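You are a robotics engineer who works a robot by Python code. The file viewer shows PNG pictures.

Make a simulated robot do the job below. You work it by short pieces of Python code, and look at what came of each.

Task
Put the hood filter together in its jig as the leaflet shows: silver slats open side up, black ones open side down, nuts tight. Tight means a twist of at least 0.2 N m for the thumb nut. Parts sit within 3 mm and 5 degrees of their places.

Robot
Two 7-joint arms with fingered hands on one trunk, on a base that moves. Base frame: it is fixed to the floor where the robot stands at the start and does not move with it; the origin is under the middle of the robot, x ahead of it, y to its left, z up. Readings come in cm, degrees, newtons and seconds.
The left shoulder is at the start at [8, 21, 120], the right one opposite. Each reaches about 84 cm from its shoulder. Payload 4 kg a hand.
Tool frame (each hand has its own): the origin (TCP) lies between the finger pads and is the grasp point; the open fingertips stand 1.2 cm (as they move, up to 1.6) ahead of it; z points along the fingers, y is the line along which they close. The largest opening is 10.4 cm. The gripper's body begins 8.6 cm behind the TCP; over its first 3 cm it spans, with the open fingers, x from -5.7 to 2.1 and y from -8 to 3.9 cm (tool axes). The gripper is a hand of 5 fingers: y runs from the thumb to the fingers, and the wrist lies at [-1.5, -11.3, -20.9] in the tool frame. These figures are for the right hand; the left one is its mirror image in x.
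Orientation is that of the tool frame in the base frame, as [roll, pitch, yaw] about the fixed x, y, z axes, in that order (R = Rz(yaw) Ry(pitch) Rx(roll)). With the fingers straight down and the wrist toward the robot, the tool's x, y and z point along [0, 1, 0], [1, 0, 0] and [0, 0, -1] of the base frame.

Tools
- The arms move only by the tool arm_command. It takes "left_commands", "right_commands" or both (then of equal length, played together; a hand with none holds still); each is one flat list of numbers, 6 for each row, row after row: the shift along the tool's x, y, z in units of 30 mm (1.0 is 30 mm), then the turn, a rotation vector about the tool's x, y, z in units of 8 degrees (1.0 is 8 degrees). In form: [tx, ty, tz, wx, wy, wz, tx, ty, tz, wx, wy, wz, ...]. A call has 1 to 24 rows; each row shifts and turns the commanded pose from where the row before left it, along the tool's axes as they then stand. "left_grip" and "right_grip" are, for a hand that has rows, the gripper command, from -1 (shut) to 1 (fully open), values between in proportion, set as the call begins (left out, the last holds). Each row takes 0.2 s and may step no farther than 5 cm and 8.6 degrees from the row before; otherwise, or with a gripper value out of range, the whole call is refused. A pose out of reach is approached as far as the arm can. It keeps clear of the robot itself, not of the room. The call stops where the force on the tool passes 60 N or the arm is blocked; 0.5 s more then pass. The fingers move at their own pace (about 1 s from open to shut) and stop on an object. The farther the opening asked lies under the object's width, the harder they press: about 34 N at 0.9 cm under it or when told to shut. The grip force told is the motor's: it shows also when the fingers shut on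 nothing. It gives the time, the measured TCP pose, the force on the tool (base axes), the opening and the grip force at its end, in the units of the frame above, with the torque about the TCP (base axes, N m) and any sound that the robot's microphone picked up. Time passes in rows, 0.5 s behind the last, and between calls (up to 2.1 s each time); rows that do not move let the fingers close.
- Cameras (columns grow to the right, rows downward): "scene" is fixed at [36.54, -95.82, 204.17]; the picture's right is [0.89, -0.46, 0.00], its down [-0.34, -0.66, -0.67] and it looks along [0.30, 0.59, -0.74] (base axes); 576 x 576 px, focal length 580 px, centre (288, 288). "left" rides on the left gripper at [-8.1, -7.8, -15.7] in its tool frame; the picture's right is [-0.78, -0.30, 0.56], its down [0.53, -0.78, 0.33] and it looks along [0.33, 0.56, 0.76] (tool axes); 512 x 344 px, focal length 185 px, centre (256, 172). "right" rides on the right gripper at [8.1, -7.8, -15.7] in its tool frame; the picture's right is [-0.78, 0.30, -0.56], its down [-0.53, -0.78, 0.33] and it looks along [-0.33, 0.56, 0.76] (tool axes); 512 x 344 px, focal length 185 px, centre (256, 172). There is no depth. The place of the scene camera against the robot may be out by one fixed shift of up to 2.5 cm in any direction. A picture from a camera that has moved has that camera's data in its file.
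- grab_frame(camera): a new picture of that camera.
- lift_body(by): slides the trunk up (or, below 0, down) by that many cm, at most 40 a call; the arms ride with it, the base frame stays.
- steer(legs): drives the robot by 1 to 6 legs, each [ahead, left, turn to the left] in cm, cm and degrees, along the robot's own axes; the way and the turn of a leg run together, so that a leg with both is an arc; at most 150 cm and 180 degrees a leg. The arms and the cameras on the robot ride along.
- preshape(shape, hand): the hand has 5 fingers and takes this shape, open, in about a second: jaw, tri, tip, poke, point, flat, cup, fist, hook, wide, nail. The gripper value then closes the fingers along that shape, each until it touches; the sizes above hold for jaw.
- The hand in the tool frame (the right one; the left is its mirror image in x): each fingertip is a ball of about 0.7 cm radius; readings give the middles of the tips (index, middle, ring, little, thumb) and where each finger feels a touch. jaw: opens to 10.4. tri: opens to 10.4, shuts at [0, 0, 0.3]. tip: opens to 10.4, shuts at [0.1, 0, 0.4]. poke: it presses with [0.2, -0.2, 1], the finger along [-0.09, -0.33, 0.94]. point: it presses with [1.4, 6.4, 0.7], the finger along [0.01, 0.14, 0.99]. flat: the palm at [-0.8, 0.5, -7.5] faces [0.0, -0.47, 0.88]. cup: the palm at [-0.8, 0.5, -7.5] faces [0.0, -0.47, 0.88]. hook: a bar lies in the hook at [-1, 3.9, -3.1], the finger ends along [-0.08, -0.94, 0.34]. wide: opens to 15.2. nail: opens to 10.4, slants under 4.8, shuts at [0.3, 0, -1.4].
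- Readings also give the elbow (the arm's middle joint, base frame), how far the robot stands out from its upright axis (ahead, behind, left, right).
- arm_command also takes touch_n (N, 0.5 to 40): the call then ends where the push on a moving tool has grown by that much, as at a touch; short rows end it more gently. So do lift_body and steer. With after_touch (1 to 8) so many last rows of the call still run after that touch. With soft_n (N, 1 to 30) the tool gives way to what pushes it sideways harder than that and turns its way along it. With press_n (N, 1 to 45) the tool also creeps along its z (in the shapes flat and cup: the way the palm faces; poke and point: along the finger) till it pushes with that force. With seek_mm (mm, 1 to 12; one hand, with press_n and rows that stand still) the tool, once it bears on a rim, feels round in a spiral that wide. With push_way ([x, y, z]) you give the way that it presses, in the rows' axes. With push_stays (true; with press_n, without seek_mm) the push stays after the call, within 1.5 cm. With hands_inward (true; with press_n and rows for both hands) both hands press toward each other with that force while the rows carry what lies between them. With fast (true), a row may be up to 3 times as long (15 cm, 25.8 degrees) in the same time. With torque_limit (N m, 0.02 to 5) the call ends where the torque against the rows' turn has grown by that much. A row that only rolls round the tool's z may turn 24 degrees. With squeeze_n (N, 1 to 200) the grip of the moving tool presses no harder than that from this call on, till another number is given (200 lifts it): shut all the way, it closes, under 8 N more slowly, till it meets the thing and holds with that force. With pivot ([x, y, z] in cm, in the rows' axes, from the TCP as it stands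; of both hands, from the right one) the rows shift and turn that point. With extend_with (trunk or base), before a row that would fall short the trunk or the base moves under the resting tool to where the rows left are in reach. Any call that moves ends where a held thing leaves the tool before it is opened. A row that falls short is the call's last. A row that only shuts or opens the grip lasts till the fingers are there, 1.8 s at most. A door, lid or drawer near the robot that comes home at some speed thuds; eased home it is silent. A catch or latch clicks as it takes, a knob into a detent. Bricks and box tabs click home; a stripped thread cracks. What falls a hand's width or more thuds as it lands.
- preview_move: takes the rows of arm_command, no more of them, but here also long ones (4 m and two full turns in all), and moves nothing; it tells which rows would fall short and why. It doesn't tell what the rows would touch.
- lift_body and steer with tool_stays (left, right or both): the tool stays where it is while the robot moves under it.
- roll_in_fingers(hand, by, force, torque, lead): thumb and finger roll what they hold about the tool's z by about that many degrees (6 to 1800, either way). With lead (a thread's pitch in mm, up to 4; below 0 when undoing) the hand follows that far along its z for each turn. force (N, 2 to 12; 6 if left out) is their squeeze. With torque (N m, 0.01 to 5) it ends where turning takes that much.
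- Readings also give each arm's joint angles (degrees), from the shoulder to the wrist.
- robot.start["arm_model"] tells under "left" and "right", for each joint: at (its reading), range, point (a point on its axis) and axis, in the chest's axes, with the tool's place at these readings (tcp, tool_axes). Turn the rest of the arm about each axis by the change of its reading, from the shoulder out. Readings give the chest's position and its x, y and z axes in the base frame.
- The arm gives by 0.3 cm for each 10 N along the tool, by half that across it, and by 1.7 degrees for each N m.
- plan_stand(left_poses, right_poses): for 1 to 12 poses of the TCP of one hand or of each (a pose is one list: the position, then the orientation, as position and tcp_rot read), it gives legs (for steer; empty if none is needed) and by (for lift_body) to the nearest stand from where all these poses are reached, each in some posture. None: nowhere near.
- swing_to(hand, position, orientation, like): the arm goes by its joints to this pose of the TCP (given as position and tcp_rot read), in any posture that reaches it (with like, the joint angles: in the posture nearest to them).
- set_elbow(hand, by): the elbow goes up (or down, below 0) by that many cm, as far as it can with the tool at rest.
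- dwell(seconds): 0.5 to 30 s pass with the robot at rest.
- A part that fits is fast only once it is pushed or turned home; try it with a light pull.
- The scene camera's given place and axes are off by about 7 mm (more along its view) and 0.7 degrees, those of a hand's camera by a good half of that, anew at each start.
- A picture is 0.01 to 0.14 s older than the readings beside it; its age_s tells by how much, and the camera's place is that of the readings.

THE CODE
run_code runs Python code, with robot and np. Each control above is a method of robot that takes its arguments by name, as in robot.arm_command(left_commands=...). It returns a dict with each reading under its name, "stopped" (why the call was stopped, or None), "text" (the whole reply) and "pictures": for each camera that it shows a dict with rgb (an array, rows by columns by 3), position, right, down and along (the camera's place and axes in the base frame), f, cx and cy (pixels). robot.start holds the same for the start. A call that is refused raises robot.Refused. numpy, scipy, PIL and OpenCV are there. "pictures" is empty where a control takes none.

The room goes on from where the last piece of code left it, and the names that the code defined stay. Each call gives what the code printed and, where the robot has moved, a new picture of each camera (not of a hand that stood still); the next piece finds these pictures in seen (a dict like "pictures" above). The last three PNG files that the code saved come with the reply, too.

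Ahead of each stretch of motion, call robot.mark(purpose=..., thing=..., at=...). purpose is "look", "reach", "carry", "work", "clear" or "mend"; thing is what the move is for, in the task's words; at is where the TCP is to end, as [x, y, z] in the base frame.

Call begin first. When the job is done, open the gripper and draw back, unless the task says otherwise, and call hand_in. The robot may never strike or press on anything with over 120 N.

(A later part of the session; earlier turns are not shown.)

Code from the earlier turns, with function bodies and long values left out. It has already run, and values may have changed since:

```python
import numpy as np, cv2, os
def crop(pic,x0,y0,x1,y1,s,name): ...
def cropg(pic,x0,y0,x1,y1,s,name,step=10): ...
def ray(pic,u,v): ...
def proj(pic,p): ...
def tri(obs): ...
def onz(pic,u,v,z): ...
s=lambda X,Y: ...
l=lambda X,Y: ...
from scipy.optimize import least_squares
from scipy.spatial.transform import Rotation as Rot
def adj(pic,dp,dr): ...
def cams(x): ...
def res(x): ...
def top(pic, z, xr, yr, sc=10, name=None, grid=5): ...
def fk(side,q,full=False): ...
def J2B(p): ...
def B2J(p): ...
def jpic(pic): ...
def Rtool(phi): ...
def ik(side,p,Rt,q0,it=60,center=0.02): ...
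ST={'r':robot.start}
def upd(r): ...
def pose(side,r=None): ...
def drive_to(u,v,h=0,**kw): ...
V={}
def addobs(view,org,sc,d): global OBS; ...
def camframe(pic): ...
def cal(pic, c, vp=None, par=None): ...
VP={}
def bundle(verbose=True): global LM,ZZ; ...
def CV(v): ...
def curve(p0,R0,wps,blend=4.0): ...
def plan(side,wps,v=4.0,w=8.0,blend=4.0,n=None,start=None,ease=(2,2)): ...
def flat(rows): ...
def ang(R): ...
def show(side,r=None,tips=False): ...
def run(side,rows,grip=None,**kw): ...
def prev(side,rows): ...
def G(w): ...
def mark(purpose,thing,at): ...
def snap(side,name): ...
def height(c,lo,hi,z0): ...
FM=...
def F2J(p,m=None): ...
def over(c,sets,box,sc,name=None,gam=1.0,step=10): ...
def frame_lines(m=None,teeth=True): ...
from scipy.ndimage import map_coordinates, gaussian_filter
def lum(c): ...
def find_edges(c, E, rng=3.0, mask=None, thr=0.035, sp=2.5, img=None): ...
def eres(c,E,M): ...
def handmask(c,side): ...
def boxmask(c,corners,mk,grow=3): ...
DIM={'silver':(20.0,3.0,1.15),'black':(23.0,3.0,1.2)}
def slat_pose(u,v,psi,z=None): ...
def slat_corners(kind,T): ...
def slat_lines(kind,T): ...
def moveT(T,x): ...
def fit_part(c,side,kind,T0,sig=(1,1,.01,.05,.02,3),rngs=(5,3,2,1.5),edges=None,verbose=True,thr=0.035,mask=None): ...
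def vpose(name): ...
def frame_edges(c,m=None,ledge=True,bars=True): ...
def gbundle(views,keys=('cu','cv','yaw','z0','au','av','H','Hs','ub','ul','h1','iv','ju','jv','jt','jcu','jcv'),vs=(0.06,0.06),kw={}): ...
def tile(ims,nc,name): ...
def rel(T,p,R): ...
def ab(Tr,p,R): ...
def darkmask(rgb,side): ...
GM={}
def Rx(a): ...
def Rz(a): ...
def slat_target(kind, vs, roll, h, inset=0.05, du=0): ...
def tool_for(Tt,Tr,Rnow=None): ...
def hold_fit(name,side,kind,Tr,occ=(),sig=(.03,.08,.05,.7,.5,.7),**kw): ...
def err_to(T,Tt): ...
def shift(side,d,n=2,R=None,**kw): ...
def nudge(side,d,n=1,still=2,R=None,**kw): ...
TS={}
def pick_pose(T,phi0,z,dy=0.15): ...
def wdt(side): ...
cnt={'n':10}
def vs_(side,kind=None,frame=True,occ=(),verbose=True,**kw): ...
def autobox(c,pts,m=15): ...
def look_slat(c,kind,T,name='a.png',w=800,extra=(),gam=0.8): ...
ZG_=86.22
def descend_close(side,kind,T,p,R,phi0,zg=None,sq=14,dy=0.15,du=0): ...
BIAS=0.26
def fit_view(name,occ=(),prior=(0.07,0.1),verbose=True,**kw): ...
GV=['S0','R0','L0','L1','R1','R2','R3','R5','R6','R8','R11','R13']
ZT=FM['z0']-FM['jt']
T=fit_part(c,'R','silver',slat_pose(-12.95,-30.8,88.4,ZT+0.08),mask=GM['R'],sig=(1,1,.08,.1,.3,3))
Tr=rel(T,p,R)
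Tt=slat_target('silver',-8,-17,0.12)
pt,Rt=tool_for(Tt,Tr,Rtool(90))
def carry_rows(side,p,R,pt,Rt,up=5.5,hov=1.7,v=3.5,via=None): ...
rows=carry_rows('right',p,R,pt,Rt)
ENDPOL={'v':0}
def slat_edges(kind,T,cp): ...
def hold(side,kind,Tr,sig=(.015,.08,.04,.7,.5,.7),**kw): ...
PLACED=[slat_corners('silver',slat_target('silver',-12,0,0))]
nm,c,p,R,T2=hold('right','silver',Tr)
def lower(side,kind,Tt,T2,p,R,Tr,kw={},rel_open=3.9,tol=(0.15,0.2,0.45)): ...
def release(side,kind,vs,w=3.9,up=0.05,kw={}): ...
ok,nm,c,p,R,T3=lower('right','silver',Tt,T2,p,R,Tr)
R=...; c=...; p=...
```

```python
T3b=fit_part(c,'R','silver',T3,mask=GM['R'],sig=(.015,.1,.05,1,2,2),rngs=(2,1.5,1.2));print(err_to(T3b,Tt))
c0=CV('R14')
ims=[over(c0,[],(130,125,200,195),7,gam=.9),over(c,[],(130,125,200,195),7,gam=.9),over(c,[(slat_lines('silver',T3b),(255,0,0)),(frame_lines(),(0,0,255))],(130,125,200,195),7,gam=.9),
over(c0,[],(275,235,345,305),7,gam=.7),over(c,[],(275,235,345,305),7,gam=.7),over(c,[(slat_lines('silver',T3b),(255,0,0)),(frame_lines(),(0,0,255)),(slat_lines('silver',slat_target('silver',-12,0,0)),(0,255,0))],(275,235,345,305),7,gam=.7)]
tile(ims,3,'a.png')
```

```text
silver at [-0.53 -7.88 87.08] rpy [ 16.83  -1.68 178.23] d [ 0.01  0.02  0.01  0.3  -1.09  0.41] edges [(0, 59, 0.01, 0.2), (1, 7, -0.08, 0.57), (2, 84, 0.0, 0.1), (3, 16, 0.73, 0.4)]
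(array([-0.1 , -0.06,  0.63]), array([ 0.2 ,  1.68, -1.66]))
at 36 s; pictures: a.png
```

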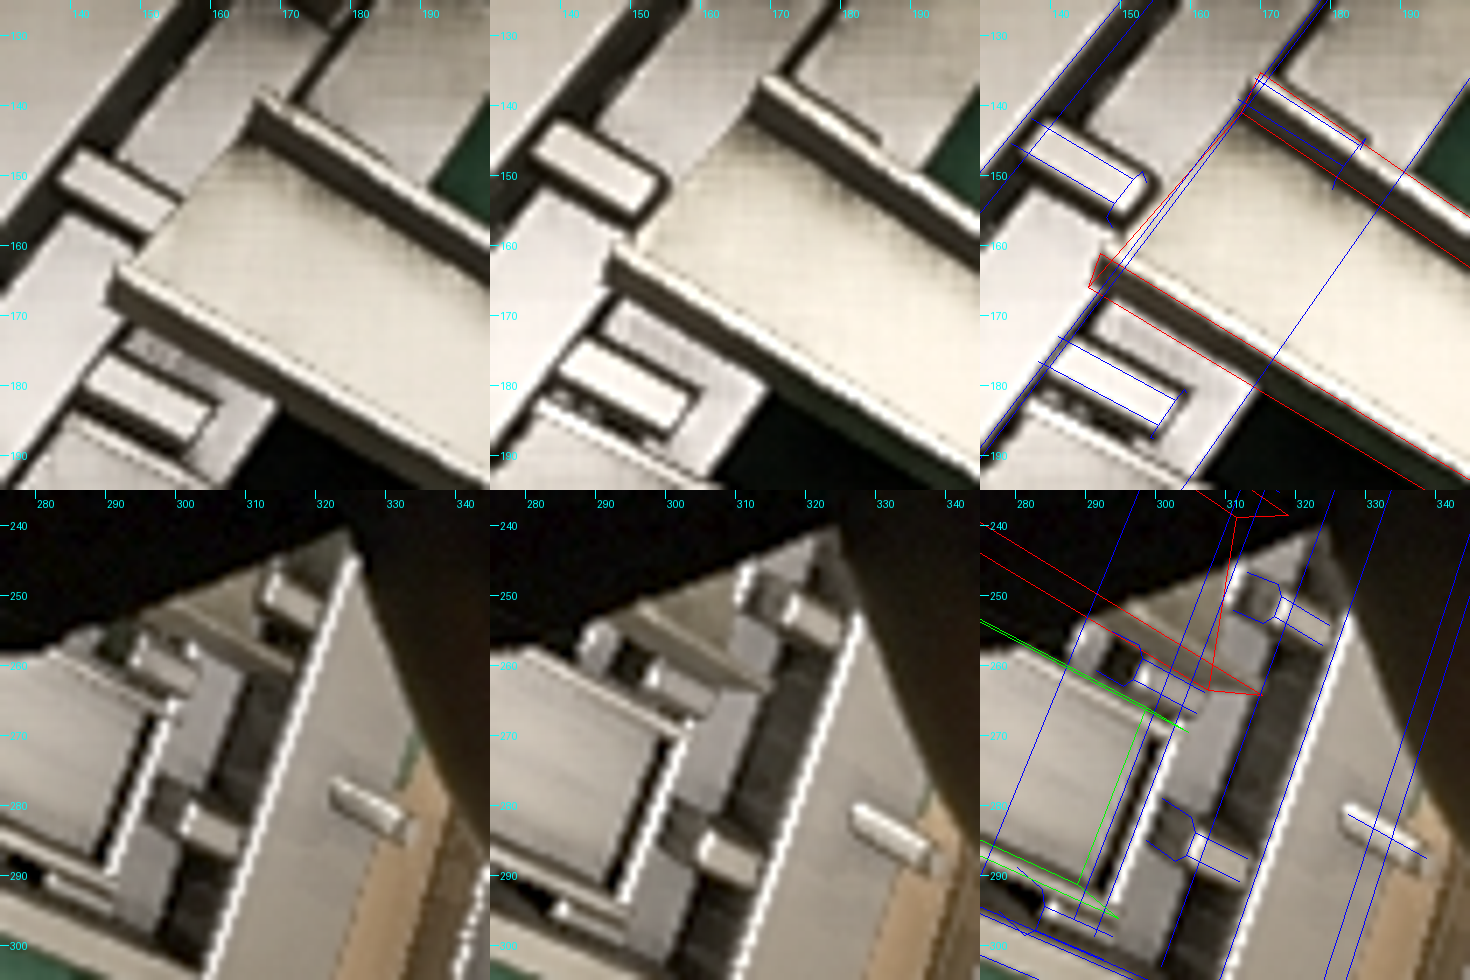

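```python
def fpic(c):
    q=dict(c);Rm=Rz(FM['yaw']);q['position']=(c['position']-[FM['cu'],FM['cv'],FM['z0']])@Rm
    for k in('right','down','along'):q[k]=c[k]@Rm
    return q
a=top(fpic(CV('R15')),1.3,(-12.5,-7.5),(-11,3),95,grid=0.5);b=top(fpic(CV('R8')),1.3,(-12.5,-7.5),(-15,-1),95,grid=0.5)
tile([a,b],1,'a.png');print(fpic(CV('R15'))['position'],fpic(CV('R8'))['position'])
def profile(c,A,B,z,wid,n=9):
    A=np.array(A,float);B=np.array(B,float);t=np.linspace(0,1,81);I=lum(c);d=(B-A)/np.linalg.norm(B-A);nn=np.array([-d[1],d[0]]);o=0
    for s_ in np.linspace(-wid,wid,n):
        Pp=np.c_[A+(B-A)*t[:,None]+nn*s_,np.full(len(t),z)];q=proj(c,Pp);o=o+map_coordinates(I,[q[:,1]-.5,q[:,0]-.5],order=3)/n
    return A+(B-A)*t[:,None],o
def crossings(c,A,B,z,wid):
    X,o=profile(c,A,B,z,wid);g=np.gradient(o);k=0 if A[0]!=B[0] else 1
    return [(round(float(X[i,k]),2),round(float(g[i]*10),1)) for i in range(1,len(g)-1) if abs(g[i])>=abs(g[i-1]) and abs(g[i])>abs(g[i+1]) and abs(g[i])>0.02]
for nm_ in('R8','R15','R14'):
    f=fpic(CV(nm_))
    print(nm_,'upper tooth v=-4 along u',crossings(f,(-12.2,-4),(-9.8,-4),1.85,0.1))
    print(nm_,'step along u at v=-3',crossings(f,(-11,-3),(-9.4,-3),0.95,0.3))
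    print(nm_,'lower tooth v=-10 across',crossings(f,(-9.4,-11),(-9.4,-9),1.3,0.4))
    print(nm_,'first slat end',crossings(f,(-11,-11.2),(-9.4,-11.2),0.6,0.3))
```

```text
[ -7.65 -10.03  19.58] [ -7.63 -13.26  19.57]
R8 upper tooth v=-4 along u [(-11.78, -0.4), (-11.54, 1.5), (-11.36, -0.3), (-10.46, 0.5), (-10.31, -1.8), (-10.19, 0.9), (-10.04, -0.8)]
R8 step along u at v=-3 [(-10.32, 0.3), (-10.18, -0.5)]
R8 lower tooth v=-10 across [(-10.88, -1.5), (-10.72, 1.8), (-10.55, -1.6), (-10.22, 1.5), (-10.1, -0.2), (-9.88, 0.2), (-9.75, -1.5), (-9.62, 1.2)]
R8 first slat end [(-10.32, 0.2), (-10.2, -1.3), (-10.0, 1.1)]
R15 upper tooth v=-4 along u [(-11.87, 0.4), (-11.78, -1.3), (-11.54, 1.1), (-11.39, -0.3), (-10.67, 0.2), (-10.46, 0.2), (-10.34, -0.9), (-10.16, 0.4), (-10.07, -0.4)]
R15 step along u at v=-3 [(-10.18, -0.6), (-9.94, 0.6)]
R15 lower tooth v=-10 across [(-10.82, -0.4), (-10.72, 0.9), (-10.57, -1.9), (-10.38, -0.4), (-10.22, 1.9), (-9.75, -2.0), (-9.6, 1.7), (-9.45, -0.2), (-9.25, 0.4), (-9.12, -1.7)]
R15 first slat end [(-10.32, 0.2), (-10.2, -1.6), (-9.96, 1.3)]
R14 upper tooth v=-4 along u [(-11.87, 0.4), (-11.78, -1.0), (-11.54, 0.7), (-10.43, 0.3), (-10.31, -1.0), (-10.19, 0.6), (-10.04, -0.6), (-9.86, 1.2)]
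R14 step along u at v=-3 [(-10.32, 0.2), (-10.18, -0.6), (-9.92, 0.3)]
R14 lower tooth v=-10 across [(-10.82, -0.4), (-10.72, 0.8), (-10.57, -1.7), (-10.43, 0.3), (-10.22, 1.7), (-10.07, -0.2), (-9.75, -1.6), (-9.6, 1.1), (-9.28, -0.9)]
R14 first slat end [(-10.18, -1.4), (-10.02, 1.3)]
at 36 s; pictures: a.png
```

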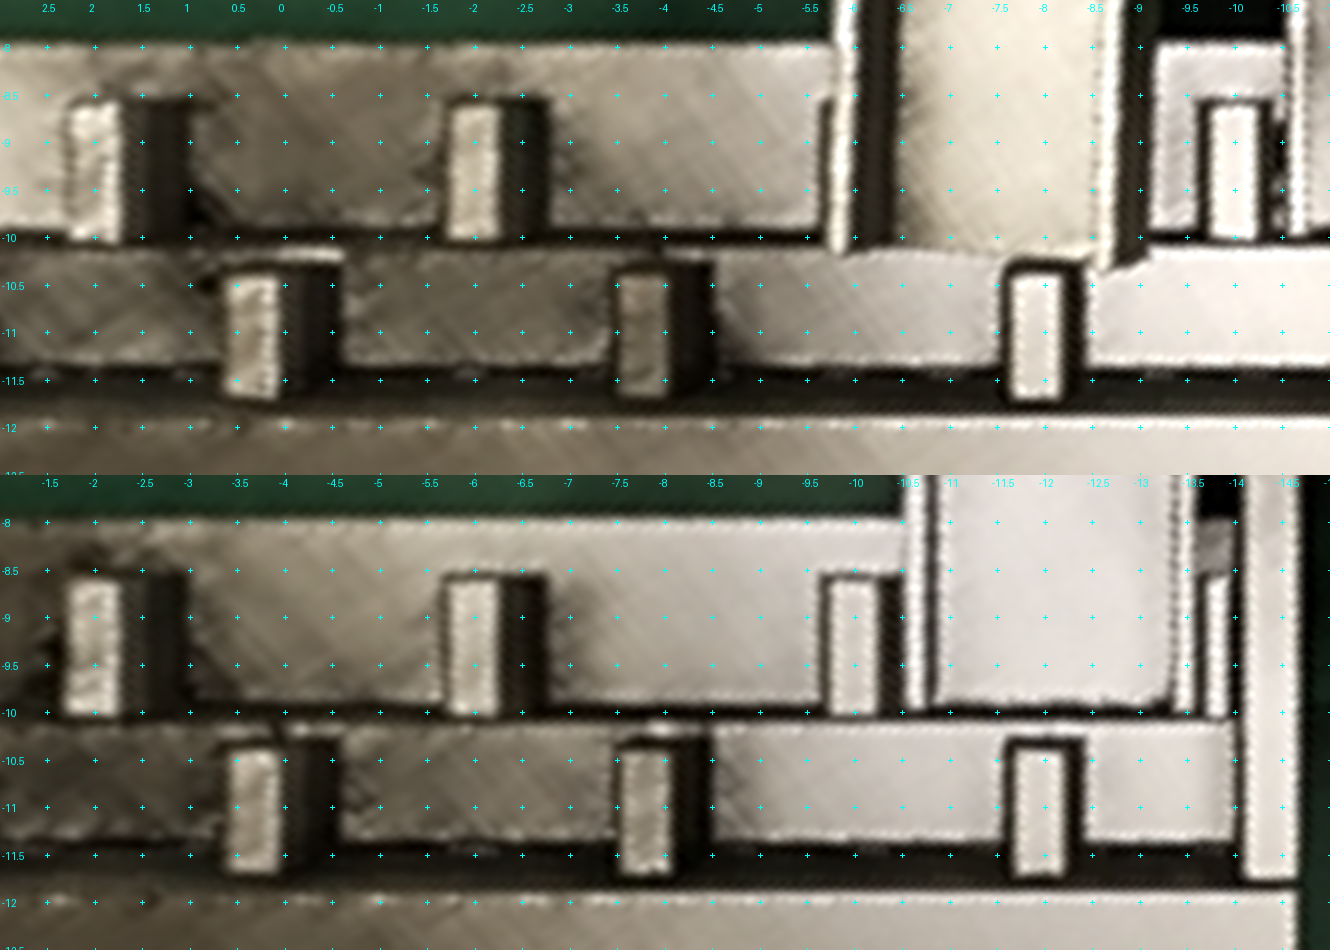

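```python
FM.update(tw=0.39,tt=0.25,us=10.03,tl=1.5,tl2=1.4,h2=0.95)
mark('carry','silver slat',pt)
def servo(side,kind,Tt,T2,p,R,hold_h=0.0,n=2,touch=None,kw={},sig=(.015,.08,.04,.7,.7,.7),measure=True):
    Tr2=rel(T2,p,R);pt,Rt=tool_for(Tt,Tr2,R);h=p[2]-pt[2]
    wps=[(pt+[0,0,0.6*h],Rt),(pt,Rt)] if h>0.5 else [(pt,Rt)]
    rows=plan(side,wps,v=0.45,start=(p,R),blend=0.2,ease=(0,1),n=n)
    r=run(side,rows,**({'touch_n':touch} if touch else {}));show(side)
    if not measure:return
    nm,c,p,R,T3=hold(side,kind,Tr2,sig=sig,**kw);e,er=err_to(T3,Tt);print('err',e,er)
    return nm,c,p,R,T3
Tt=slat_target('silver',-8,-17,0.72,inset=0.08)
nm,c,p,R,T3=servo('right','silver',Tt,T3b,p,R,n=3)
look_slat(c,'silver',T3,extra=[(frame_lines(),(0,0,255))],w=1000);
```

```text
right t 36.9 p [-0.48 -7.42 88.03] phi,tilt [91.12 17.59 -1.98] F [-0.65  0.27 -0.4 ] T [ 0.03 -0.02  0.02] w 2.41 gf 13.8 stop: None
   q [23.2, 53.4, -61.9, 82.7, 61.2, -92.7, -47.0] elbow [-19.5  -31.97 101.44] chest [-47.93   0.06 119.95]
    {'right_touch': [[0.86, 1.3, 0.42], [-0.75, 1.28, 0.36], None, None, [0.13, -1.69, 0.3]], "right joints allow a turn about the tool's z of": [250.0, -130.0]}
R16 view corr [ 0.06  0.03 -0.04 -0.11  0.04 -0.09] n 856 mad 0.15
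silver at [-0.4  -7.89 87.07] rpy [  17.3     0.76 -179.91] d [ 0.01 -0.    0.02  0.28  0.46  0.06] edges [(0, 58, 0.01, 0.36), (1, 5, 0.27, 0.14), (2, 80, -0.01, 0.1), (3, 16, 0.3, 0.17)]
err [ 0.03 -0.03  0.02] [-0.3  -0.76  0.21]
at 37 s; pictures: scene, a.png
```

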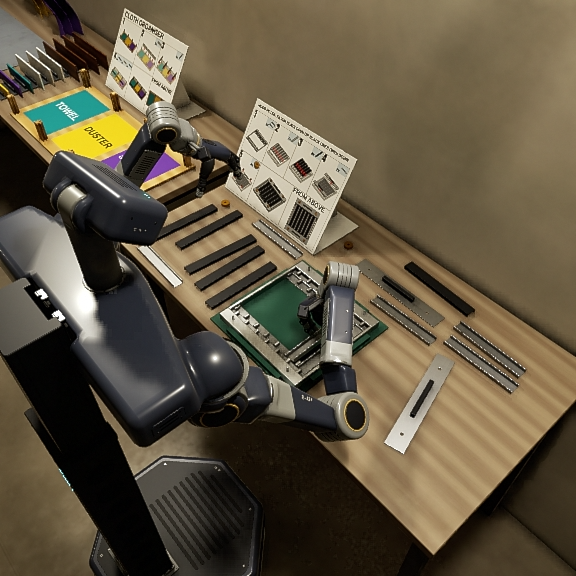

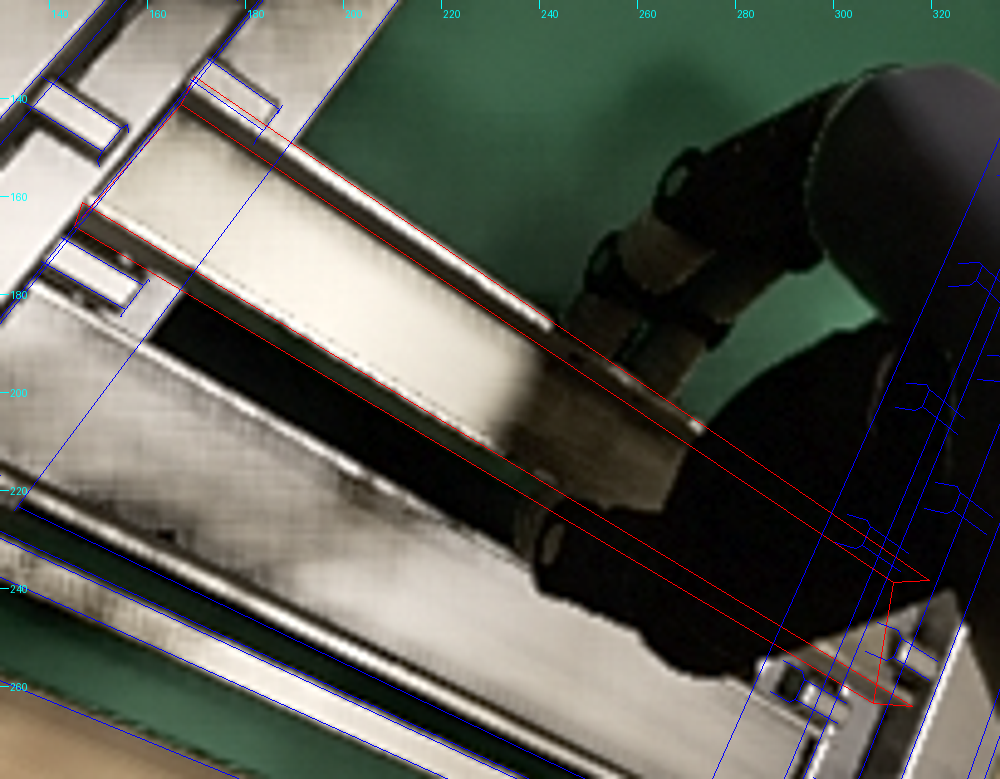

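```python
e,er=err_to(T3,Tt)
r=shift('right',[-e[0],-e[1],-0.42],n=2,R=R);show('right')
nm,c,p,R=release('right','silver',-8,up=0.0)
```

```text
right t 37.5 p [-0.5  -7.32 87.77] phi,tilt [91.12 17.59 -1.98] F [-0.   -0.41  0.2 ] T [-0.01 -0.02  0.01] w 2.42 gf 14.3 stop: None
   q [23.3, 53.0, -62.1, 82.6, 60.9, -92.4, -47.1] elbow [-19.49 -32.29 101.1 ] chest [-47.94   0.05 119.95]
    {'right_touch': [[0.94, 1.32, 0.42], [-0.79, 1.34, 0.4], None, None, [0.15, -1.72, 0.29]], "right joints allow a turn about the tool's z of": [240.0, -130.0]}
right t 39.0 p [-0.47 -7.3  87.73] phi,tilt [91.12 17.59 -1.98] F [1.12 0.33 0.3 ] T [0.01 0.03 0.03] w 3.8 gf 0.2 stop: None
   q [23.2, 53.0, -62.1, 82.4, 60.9, -92.3, -47.2] elbow [-19.49 -32.29 101.1 ] chest [-47.94   0.06 119.95]
    {'left_mean force': [-0.07, 0.37, 0.1], 'right_mean force': [0.04, -0.16, 0.01], "right joints allow a turn about the tool's z of": [240.0, -130.0]}
R17 view corr [-0.04  0.01 -0.02 -0.07  0.    0.01] n 850 mad 0.17
silver at [-0.47 -7.83 85.91] rpy [ 0.06 -0.12 -0.14] d [-0.04  0.    0.02  0.06 -0.12 -0.02] edges [(0, 74, 0.03, 0.19), (1, 18, -0.0, 0.11), (2, 58, 0.03, 0.15)]
seated err (array([-0.04,  0.  ,  0.02]), array([ 0.06, -0.12, -0.02]))
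at 39 s; pictures: scene, right, a.png
```

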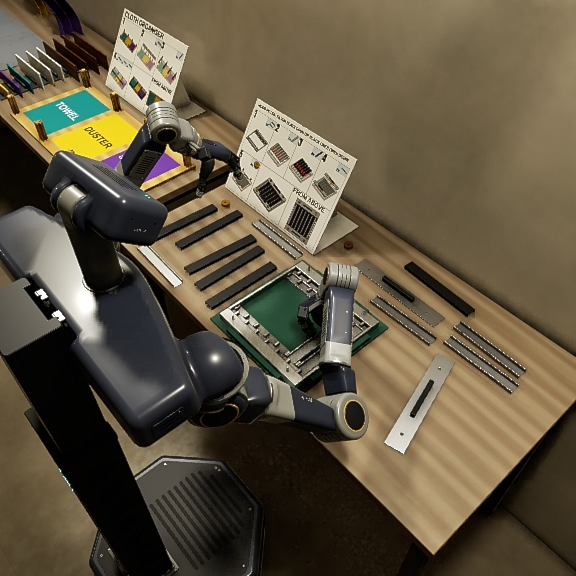

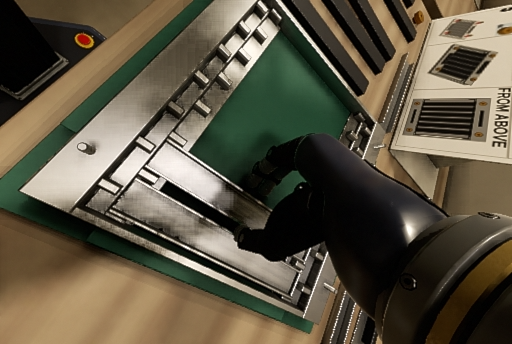

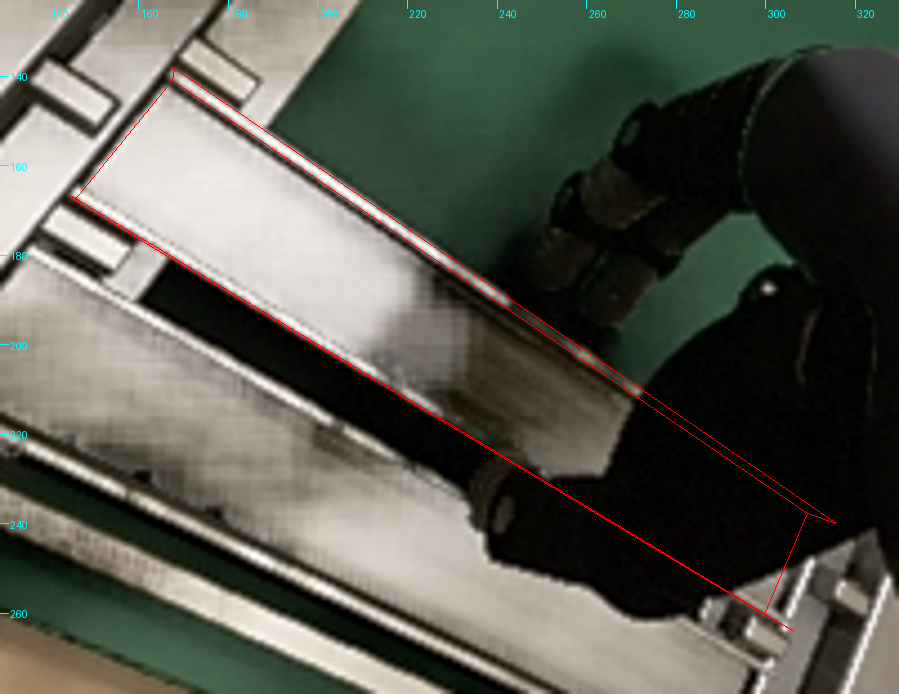

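```python
def reach_slat(side,kind,T,phi0,p=None,R=None,up=5.5,via=(),w=4.3,zh=88.4,frame=True,v=3.5,go=True):
    if p is None:p,R=pose(side)
    pp,Rp=pick_pose(T,phi0,zh)
    wps=([(p+[0,0,up],R)] if up else [])+list(via)+[(pp+[0,0,4.5],Rp),(pp,Rp)]
    rows=plan(side,wps,v=v,start=(p,R),blend=2.5);tx=prev(side,rows[:24]);print(len(rows),tx.split('\n')[0])
    if not tx.startswith('every row') or not go:print(tx);return
    mark('reach',kind+' slat',pp-[0,0,zh-ZG_])
    r=run(side,rows,grip=G(w));show(side)
    nm,c,p,R=vs_(side,frame=frame);print('tool',p,ang(R),'wanted',pp)
    T2=fit_part(c,side[0].upper(),kind,T);look_slat(c,kind,T2);return nm,c,p,R,T2
TS['S3']=fit_part(CV('R1'),'R','silver',slat_pose(20.6,-17,91.3),rngs=(2,1.5))
nm,c,p,R,T=reach_slat('right','silver',TS['S3'],0,p,R)
```

```text
silver at [ 20.55 -16.86  85.03] rpy [-0.01  0.   91.38] d [ 0.14  0.04  0.   -0.01  0.    0.08] edges [(0, 55, 0.49, 0.12), (1, 4, -0.15, 0.19), (2, 74, 0.23, 0.12), (3, 3, -0.21, 0.54)]
16 every row is in reach
right t 42.7 p [ 20.71 -16.57  88.35] phi,tilt [ 1.62 -0.1   0.2 ] F [-0.15 -0.17  0.6 ] T [-0.02  0.01  0.  ] w 4.06 gf 0.1 stop: None
   q [17.7, 56.8, -47.6, 57.1, 26.5, -65.0, 21.1] elbow [-17.31 -30.06 102.84] chest [-47.88  -0.05 120.11]
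    {"right joints allow a turn about the tool's z of": [70.0, -60.0]}
R18 view corr [-0.12  0.07  0.11  0.04  0.08 -0.07] n 219 mad 0.09
tool [ 20.68 -16.43  88.46] [ 1.55 -0.05  0.39] wanted [ 20.7  -16.85  88.4 ]
silver at [ 20.65 -16.83  85.03] rpy [-0.01 -0.   91.35] d [ 0.03 -0.1   0.   -0.   -0.   -0.03] edges [(0, 54, 0.04, 0.12), (2, 67, 0.02, 0.15), (3, 15, -0.03, 0.34)]
at 43 s; pictures: scene, right, a.png
```

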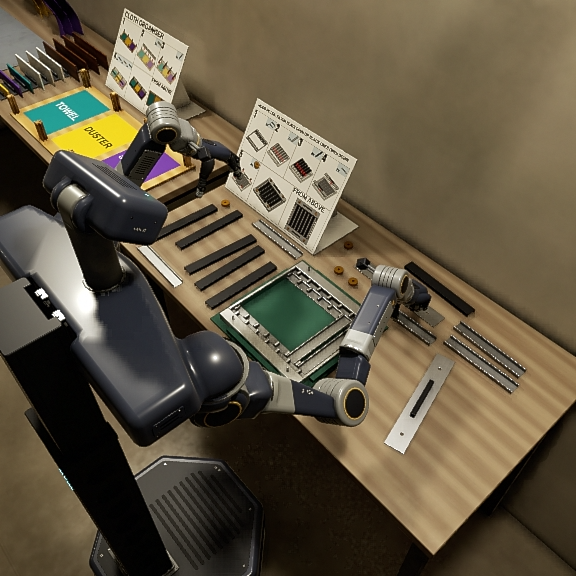

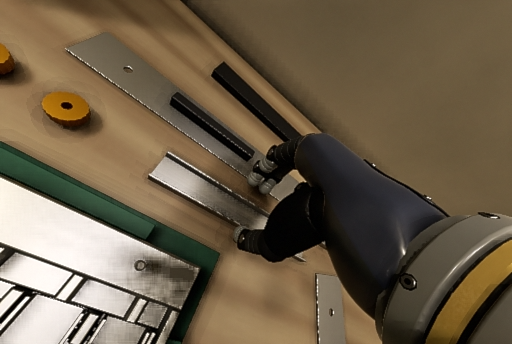

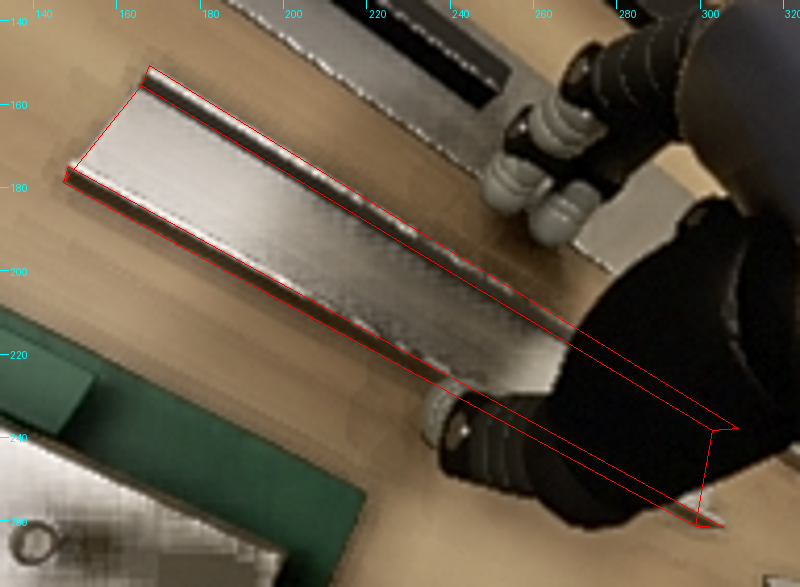

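```python
ZG_=86.3
def grab(side,kind,T,p,R,phi0,zg=None,sq=14,dy=0.15,frame=True):
    k=side[0].upper();pp,Rp=pick_pose(T,phi0,zg or ZG_,dy)
    rows=plan(side,[(pp+[0,0,1.2],Rp),(pp,Rp)],v=0.6,start=(p,R),blend=0.5,ease=(0,2))
    r=run(side,rows,touch_n=3);show(side)
    if pose(side)[0][2]>pp[2]+0.3:raise Exception('not down')
    r=run(side,np.zeros((3,6)),grip=-1,squeeze_n=sq)
    if r[side+'_gripper_force']<0.6*sq:show(side);r=nudge(side,[0,0,0.06],n=1,still=2)
    show(side)
    nm,c,p,R=vs_(side,frame=frame);T0=slat_pose(T[0][0],T[0][1],np.degrees(np.arctan2(T[1][1,0],T[1][0,0])),ZT+0.05)
    T2=fit_part(c,k,kind,T0,mask=GM[k],sig=(1,1,.08,.1,.3,3));Tr=rel(T2,p,R);print('in hand',Tr[0],Rot.from_matrix(Tr[1]).as_euler('xyz',degrees=True))
    look_slat(c,kind,T2,'b.png',w=700)
    tch=r.get(side+'_touch') or [None]*5
    if r[side+'_gripper_force']<0.6*sq or any(tch[i] is None for i in(0,1,4)) or np.abs(Tr[0][:2]).max()>0.7:raise Exception('grip doubtful')
    return nm,c,p,R,T2,Tr
def carry(side,kind,Tr,p,R,vs,roll,h=1.5,inset=0.08,up=5.5,via=(),kw={},v=3.5):
    Tt=slat_target(kind,vs,roll,h,inset);pt,Rt=tool_for(Tt,Tr,Rtool(90 if side=='right' else -90))
    rows=plan(side,[(p+[0,0,up],R)]+list(via)+[(pt+[0,0,3.3],Rt),(pt,Rt)],v=v,start=(p,R),blend=2.5)
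    tx=prev(side,rows[:24]);print(len(rows),tx.split('\n')[0])
    if not tx.startswith('every row'):raise Exception(tx)
    mark('carry',kind+' slat',pt-[0,0,h-0.3]);r=run(side,rows);show(side)
    nm,c,p,R,T2=hold(side,kind,Tr,**kw);print('err',err_to(T2,Tt));look_slat(c,kind,T2,extra=[(frame_lines(),(0,0,255))],w=900)
    return nm,c,p,R,T2
nm,c,p,R,T,Tr=grab('right','silver',T,p,R,0)
nm,c,p,R,T2=carry('right','silver',Tr,p,R,-4,-17)
```

```text
right t 44.0 p [ 20.91 -17.01  86.26] phi,tilt [ 1.62 -0.   -0.5 ] F [ 0.51 -0.03  0.6 ] T [0.01 0.01 0.03] w 4.06 gf 0.0 stop: None
   q [17.6, 55.5, -47.9, 55.0, 25.4, -62.2, 20.4] elbow [-18.15 -29.82 102.24] chest [-47.87  -0.05 120.11]
    {"right joints allow a turn about the tool's z of": [70.0, -60.0]}
right t 45.5 p [ 20.9  -17.03  86.24] phi,tilt [ 1.62 -0.   -0.5 ] F [ 0.21 -0.37  0.2 ] T [-0.01  0.01  0.01] w 2.67 gf 14.0 stop: None
   q [17.6, 55.5, -47.9, 55.0, 25.4, -62.2, 20.5] elbow [-18.05 -30.17 101.94] chest [-47.87  -0.05 120.11]
    {'left_mean force': [0.01, -0.05, -0.07], 'right_mean force': [0.24, -0.03, 0.12], 'right_touch': [[0.97, 1.56, 0.28], [-0.92, 1.57, 0.3], None, None, [0.0, -1.39, 0.28]], "right joints allow a turn about the tool's z of": [70.0, -60.0]}
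R19 view corr [-0.1   0.14  0.14  0.09  0.07 -0.04] n 215 mad 0.09
silver at [ 20.99 -16.84  85.03] rpy [ 0.01  0.11 90.81] d [-0.02 -0.34 -0.05  0.01  0.11 -0.54] edges [(0, 59, -0.05, 0.12), (1, 2, 0.14, 1.55), (2, 84, -0.05, 0.12), (3, 14, 0.02, 0.18)]
in hand [0.13 0.18 1.38] [-179.98    0.19    0.71]
16 every row is in reach
right t 49.2 p [-0.16 -3.78 89.24] phi,tilt [90.52 17.1   0.  ] F [-0.19  0.05 -0.9 ] T [ 0.01 -0.03  0.01] w 2.6 gf 14.5 stop: None
   q [16.3, 55.9, -59.7, 78.4, 62.3, -92.7, -42.6] elbow [-17.63 -29.75 102.42] chest [-47.89  -0.03 120.07]
    {'right_touch': [[0.9, 1.6, 0.23], [-0.9, 1.63, 0.38], None, None, [0.0, -1.4, 0.33]], "right joints allow a turn about the tool's z of": [110.0, -90.0]}
R20 view corr [-0.05 -0.07  0.01  0.11  0.05  0.1 ] n 933 mad 0.18
silver at [-0.38 -4.03 87.73] rpy [  16.58   -0.44 -179.6 ] d [ 0.02 -0.01  0.03 -0.4  -0.23  0.71] edges [(0, 57, 0.13, 0.44), (2, 77, 0.03, 0.1), (3, 16, 0.61, 0.18)]
err (array([ 0.04, -0.18, -0.1 ]), array([0.42, 0.45, 0.52]))
at 49 s; pictures: scene, right, b.png, a.png
```

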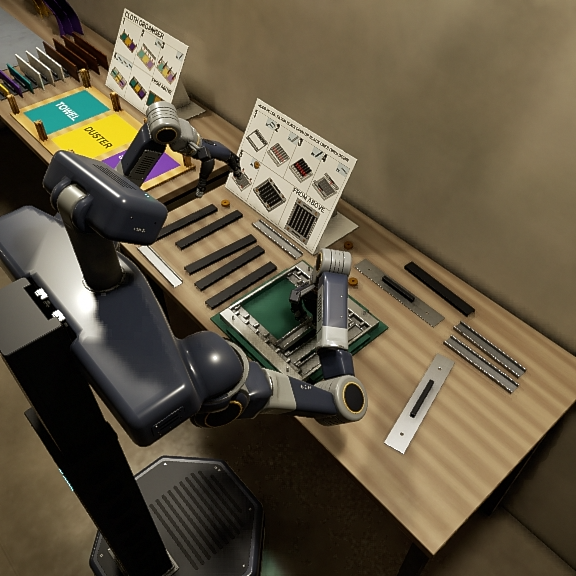

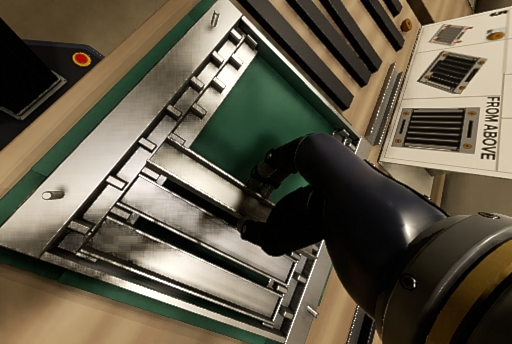

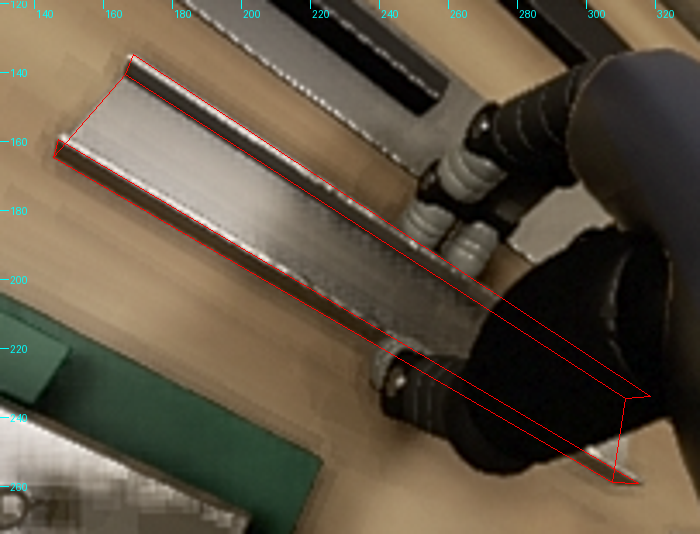

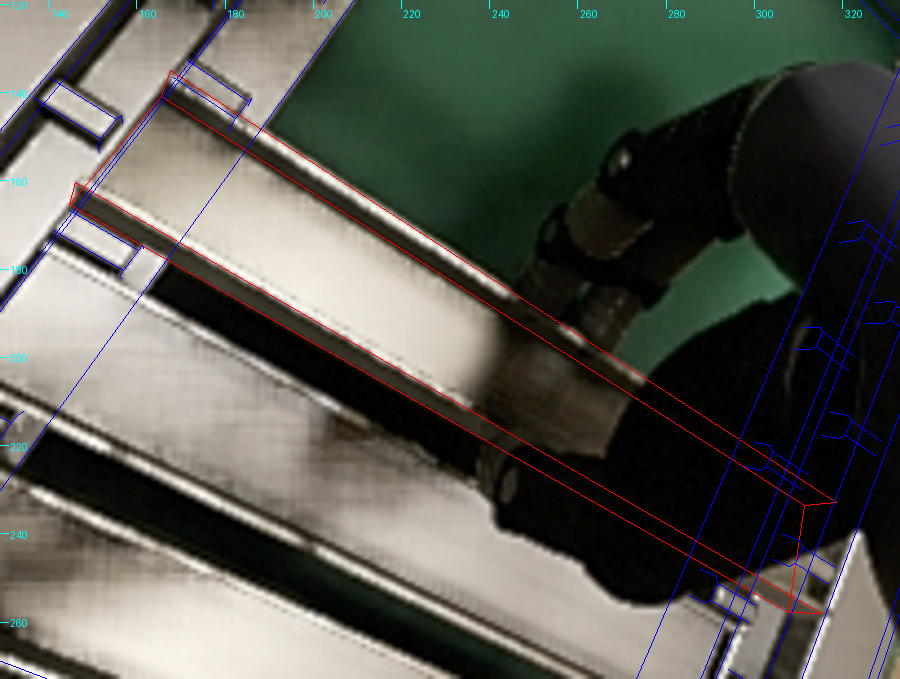

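```python
def held_edges(kind,T,cp):
    E=slat_edges(kind,T,cp)
    if kind=='silver':
        i=1 if np.linalg.norm(E[1][0]-cp)<np.linalg.norm(E[3][0]-cp) else 3
        E=[e for j,e in enumerate(E) if j!=i]
    return E
def hold(side,kind,Tr,sig=(.015,.08,.04,.7,.5,.7),**kw):
    cnt['n']+=1;k=side[0].upper();nm=k+str(cnt['n']);snap(side,nm);p,R=vpose(nm);T=ab(Tr,p,R)
    V[nm]['occ']=list(PLACED)+[slat_corners(kind,T)];V[nm]['kw']=kw
    c=fit_view(nm,occ=V[nm]['occ'],**kw);p,R=vpose(nm);T=ab(Tr,p,R)
    T2=fit_part(c,k,kind,T,mask=GM[k],sig=sig,rngs=(2.5,1.5,1.2),edges=held_edges)
    return nm,c,p,R,T2
def seat(side,kind,vs,roll,T2,p,R,h1=0.75,h2=0.3,inset=0.08,kw={},w=3.9):
    Tt=slat_target(kind,vs,roll,h1,inset)
    nm,c,p,R,T3=servo(side,kind,Tt,T2,p,R,touch=3,kw=kw);e,er=err_to(T3,Tt)
    if ST['r']['stopped'] or np.abs(e[:2]).max()>0.22 or abs(er[2])>0.8 or abs(er[1])>1.2:
        look_slat(c,kind,T3,extra=[(frame_lines(),(0,0,255))],w=1000);print('NOT RELEASED');return nm,c,p,R,T3
    d=np.array([-e[0],-e[1],-(h1-h2)-e[2]])
    if np.abs(d).max()>0.08:r=shift(side,d,n=2,R=R);show(side)
    return release(side,kind,vs,w=w,up=0.0,kw=kw)+(None,)
nm,c,p,R,T3=seat('right','silver',-4,-17,T2,p,R)
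```

```text
right t 50.0 p [-0.26 -3.5  88.35] phi,tilt [90.03 17.5  -0.31] F [ 0.05  0.19 -0.8 ] T [-0.02  0.01  0.03] w 2.6 gf 13.2 stop: None
   q [16.0, 55.1, -60.3, 78.4, 61.1, -91.8, -42.0] elbow [-17.8  -29.46 102.13] chest [-47.89  -0.01 120.07]
    {'right_touch': [[0.94, 1.64, 0.31], [-0.89, 1.66, 0.28], None, None, [0.0, -1.4, 0.28]], "right joints allow a turn about the tool's z of": [110.0, -90.0]}
R21 view corr [ 0.02 -0.05 -0.09  0.08 -0.03  0.01] n 925 mad 0.18
silver at [-0.46 -3.73 86.99] rpy [ 16.76   0.04 179.91] d [-0.   -0.    0.01 -0.23  0.16 -0.05] edges [(0, 55, 0.1, 0.4), (2, 77, 0.01, 0.12)]
err [-0.03  0.12 -0.1 ] [ 0.24 -0.04  0.02]
right t 50.8 p [-0.34 -3.56 87.98] phi,tilt [89.92 17.6  -0.31] F [ 0.15  0.17 -0.6 ] T [-0.01 -0.02  0.  ] w 2.6 gf 14.4 stop: None
   q [16.2, 54.7, -60.4, 78.2, 60.9, -91.4, -42.4] elbow [-18.13 -29.86 102.1 ] chest [-47.89  -0.02 120.07]
    {'right_touch': [[0.9, 1.58, 0.29], [-0.89, 1.64, 0.39], None, None, [0.02, -1.41, 0.33]], "right joints allow a turn about the tool's z of": [210.0, -90.0]}
right t 52.5 p [-0.05 -3.62 87.98] phi,tilt [89.92 17.6  -0.31] F [0.44 0.09 0.3 ] T [-0.   -0.01  0.  ] w 3.84 gf 0.0 stop: None
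   q [16.2, 54.8, -60.4, 78.0, 60.9, -91.4, -42.5] elbow [-18.13 -29.86 102.1 ] chest [-47.9   -0.02 120.07]
    {'left_mean force': [0.29, -0.03, 0.0], 'right_mean force': [0.0, 0.02, -0.05], "right joints allow a turn about the tool's z of": [210.0, -90.0]}
R22 view corr [-0.05 -0.04 -0.06  0.05 -0.04  0.02] n 920 mad 0.19
silver at [-0.48 -3.87 85.92] rpy [-0.05 -0.31  0.05] d [-0.06 -0.04  0.03 -0.05 -0.31  0.17] edges [(0, 71, 0.03, 0.21), (1, 17, 0.05, 0.2), (2, 60, 0.03, 0.16)]
seated err (array([-0.06, -0.04,  0.03]), array([-0.05, -0.31,  0.17]))
at 52 s; pictures: scene, right, a.png
```

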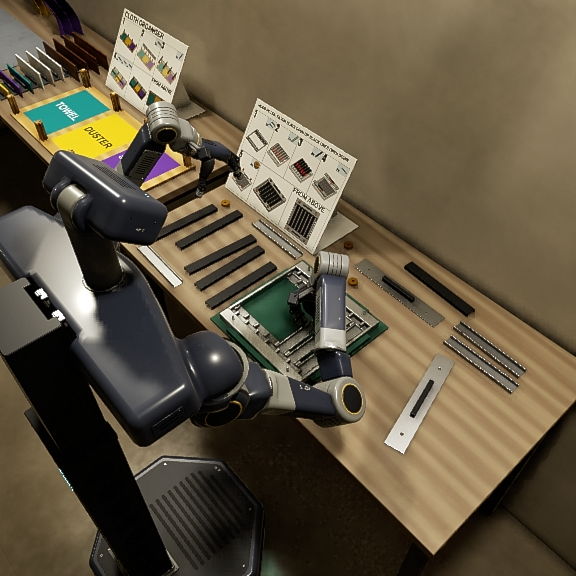

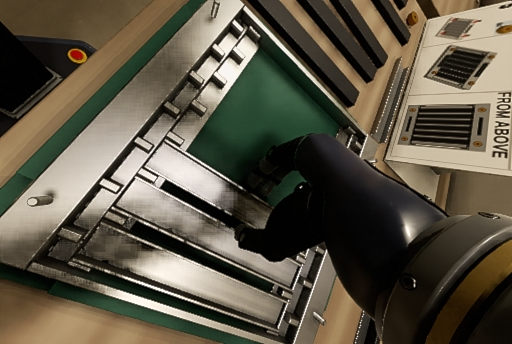

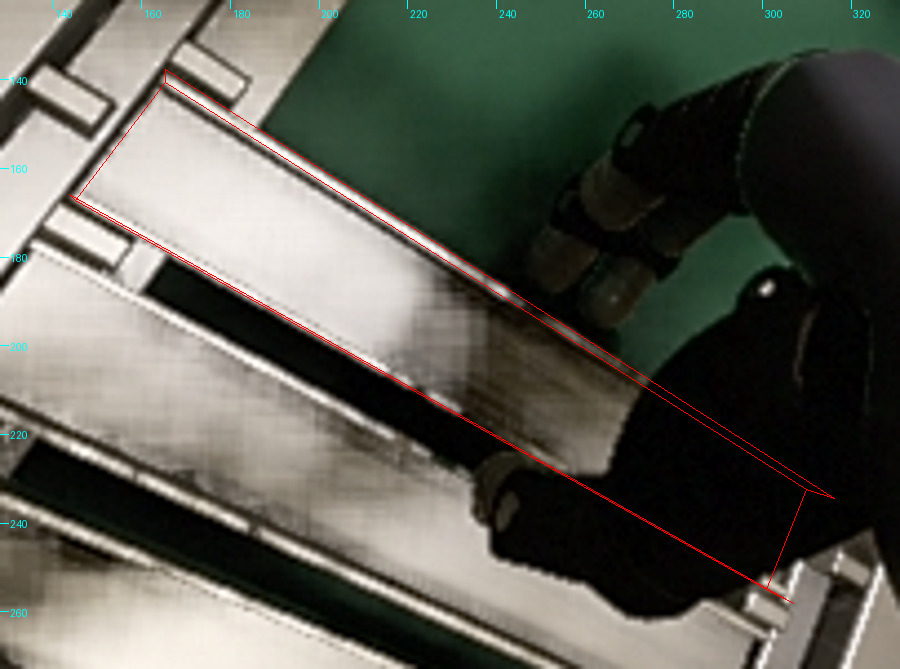

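```python
TS['S1']=fit_part(CV('L1'),'L','silver',slat_pose(-15.9,42.4,88),rngs=(4,2,1.5))
TS['S1']=fit_part(CV('S0'),'S','silver',TS['S1'],rngs=(2,1.5))
TS['S2']=fit_part(CV('L1'),'L','silver',slat_pose(16.3,28,89),rngs=(4,2,1.5))
TS['S2']=fit_part(CV('S0'),'S','silver',TS['S2'],rngs=(2,1.5))
def both(wl,wr,startl=None,startr=None,v=3.5,blend=2.5):
    a=plan('left',wl,v=v,start=startl,blend=blend);b=plan('right',wr,v=v,start=startr,blend=blend);n=max(len(a),len(b))
    return plan('left',wl,v=v,start=startl,blend=blend,n=n),plan('right',wr,v=v,start=startr,blend=blend,n=n)
pp,Rp=pick_pose(TS['S1'],0,88.4)
pr,Rr=np.array([20.2,-37.5,93.0]),Rtool(-1.3)
a,b=both([(pp+[0,0,5],Rp),(pp,Rp)],[(p+[0,0,5.5],R),(pr,Rr)],startr=(p,R))
print(len(a),robot.preview_move(left_commands=flat(a),right_commands=flat(b))['text'])
```

```text
silver at [-15.82  42.16  85.03] rpy [-0.    0.   88.36] d [-0.24 -0.08 -0.   -0.    0.    0.36] edges [(0, 56, -0.05, 0.09), (1, 10, -0.01, 0.09), (2, 50, -0.05, 0.09), (3, 8, -0.05, 0.12)]
silver at [-15.86  42.22  85.03] rpy [-0.    0.   88.42] d [ 0.06  0.03 -0.   -0.    0.    0.06] edges [(0, 1, 0.56, 0.0), (1, 5, -0.02, 0.05), (2, 35, -0.01, 0.06), (3, 4, -0.05, 0.07)]
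silver at [16.12 28.2  85.03] rpy [-0.    0.   90.06] d [ 0.2   0.18  0.   -0.    0.    1.06] edges [(0, 19, 0.32, 0.09), (1, 4, -0.0, 0.1), (2, 43, 0.12, 0.14)]
silver at [16.09 28.14 85.03] rpy [-0.   0.  89.9] d [-0.07  0.03  0.   -0.    0.   -0.15] edges [(0, 17, 0.46, 0.12), (1, 4, -0.5, 0.59), (2, 36, 0.14, 0.15), (3, 4, -0.37, 0.56)]
15 every row is in reach
left fingertips at the last pose, as now bent (base frame): [[63.3, 26.7, 88.1], [63.0, 28.3, 88.0], [62.7, 30.0, 88.4], [62.1, 31.4, 90.3], [51.8, 24.6, 88.2]]
right fingertips at the last pose, as now bent (base frame): [[114.8, -40.6, 92.7], [115.2, -42.3, 92.7], [112.4, -44.7, 98.7], [112.5, -45.8, 99.3], [109.8, -42.7, 92.8]]
at 52 s; pictures: scene
```

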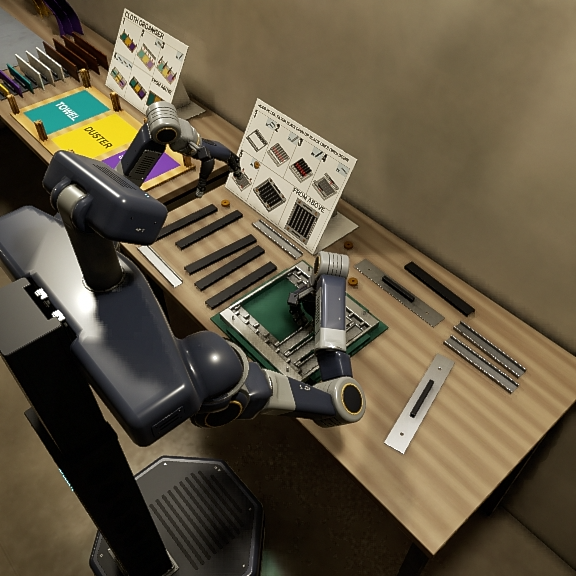

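```python
def run2(a,b,gl=None,gr=None,**kw):
    for i in range(0,len(a),24):
        k=dict(left_commands=flat(a[i:i+24]),right_commands=flat(b[i:i+24]))
        if gl is not None:k['left_grip']=float(gl)
        if gr is not None:k['right_grip']=float(gr)
        r=upd(robot.arm_command(**k,**kw))
        if r['stopped']:break
    return r
mark('reach','silver slat',pp-[0,0,2.2])
upd(robot.preshape(shape='tri',hand='left'))
r=run2(a,b,gl=G(4.3));show('left',tips=True);show('right')
nm,c,p,R=vs_('left');print(p,ang(R),pp);GV.append(nm)
T=fit_part(c,'L','silver',TS['S1']);look_slat(c,'silver',T);
nmr=vs_('right')[0]
```

```text
left t 57.6 p [-15.71  42.18  88.54] phi,tilt [-1.48 -0.2   0.3 ] F [0.11 0.8  0.2 ] T [-0.01  0.02  0.01] w 4.43 gf 0.1 stop: None
   q [101.6, 13.7, -44.9, 116.0, 40.4, -98.6, -40.6] elbow [-42.69  26.01  90.57] chest [-48.02  -0.   120.02]
   tips [[-0.8, 2.83, 0.37], [0.87, 2.83, 0.32], [2.47, -0.73, -5.67], [3.68, -0.73, -6.03], [-0.05, -2.94, 0.34]]
    {"left joints allow a turn about the tool's z of": [190.0, -100.0], "right joints allow a turn about the tool's z of": [90.0, -40.0]}
right t 57.6 p [ 20.15 -37.53  93.08] phi,tilt [-1.48  0.1  -0.1 ] F [ 0.74 -0.71 -0.1 ] T [ 0.01 -0.04  0.01] w 3.84 gf 0.0 stop: None
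   q [36.0, 63.2, -40.8, 51.3, 39.2, -67.3, -3.5] elbow [-20.19 -37.83 105.08] chest [-48.02  -0.   120.02]
    {"left joints allow a turn about the tool's z of": [190.0, -100.0], "right joints allow a turn about the tool's z of": [90.0, -40.0]}
L23 view corr [-0.   -0.    0.   -0.01 -0.01 -0.01] n 41 mad 0.05
[-15.7   42.09  88.44] [-1.47 -0.2   0.26] [-15.71  42.21  88.4 ]
silver at [-15.86  42.17  85.03] rpy [ 0.01 -0.   88.4 ] d [-0.04  0.   -0.    0.01 -0.   -0.02] edges [(0, 54, -0.24, 0.1), (1, 15, -0.03, 0.26), (2, 62, -0.17, 0.07)]
no frame edges
at 58 s; pictures: scene, right, left, a.png
```

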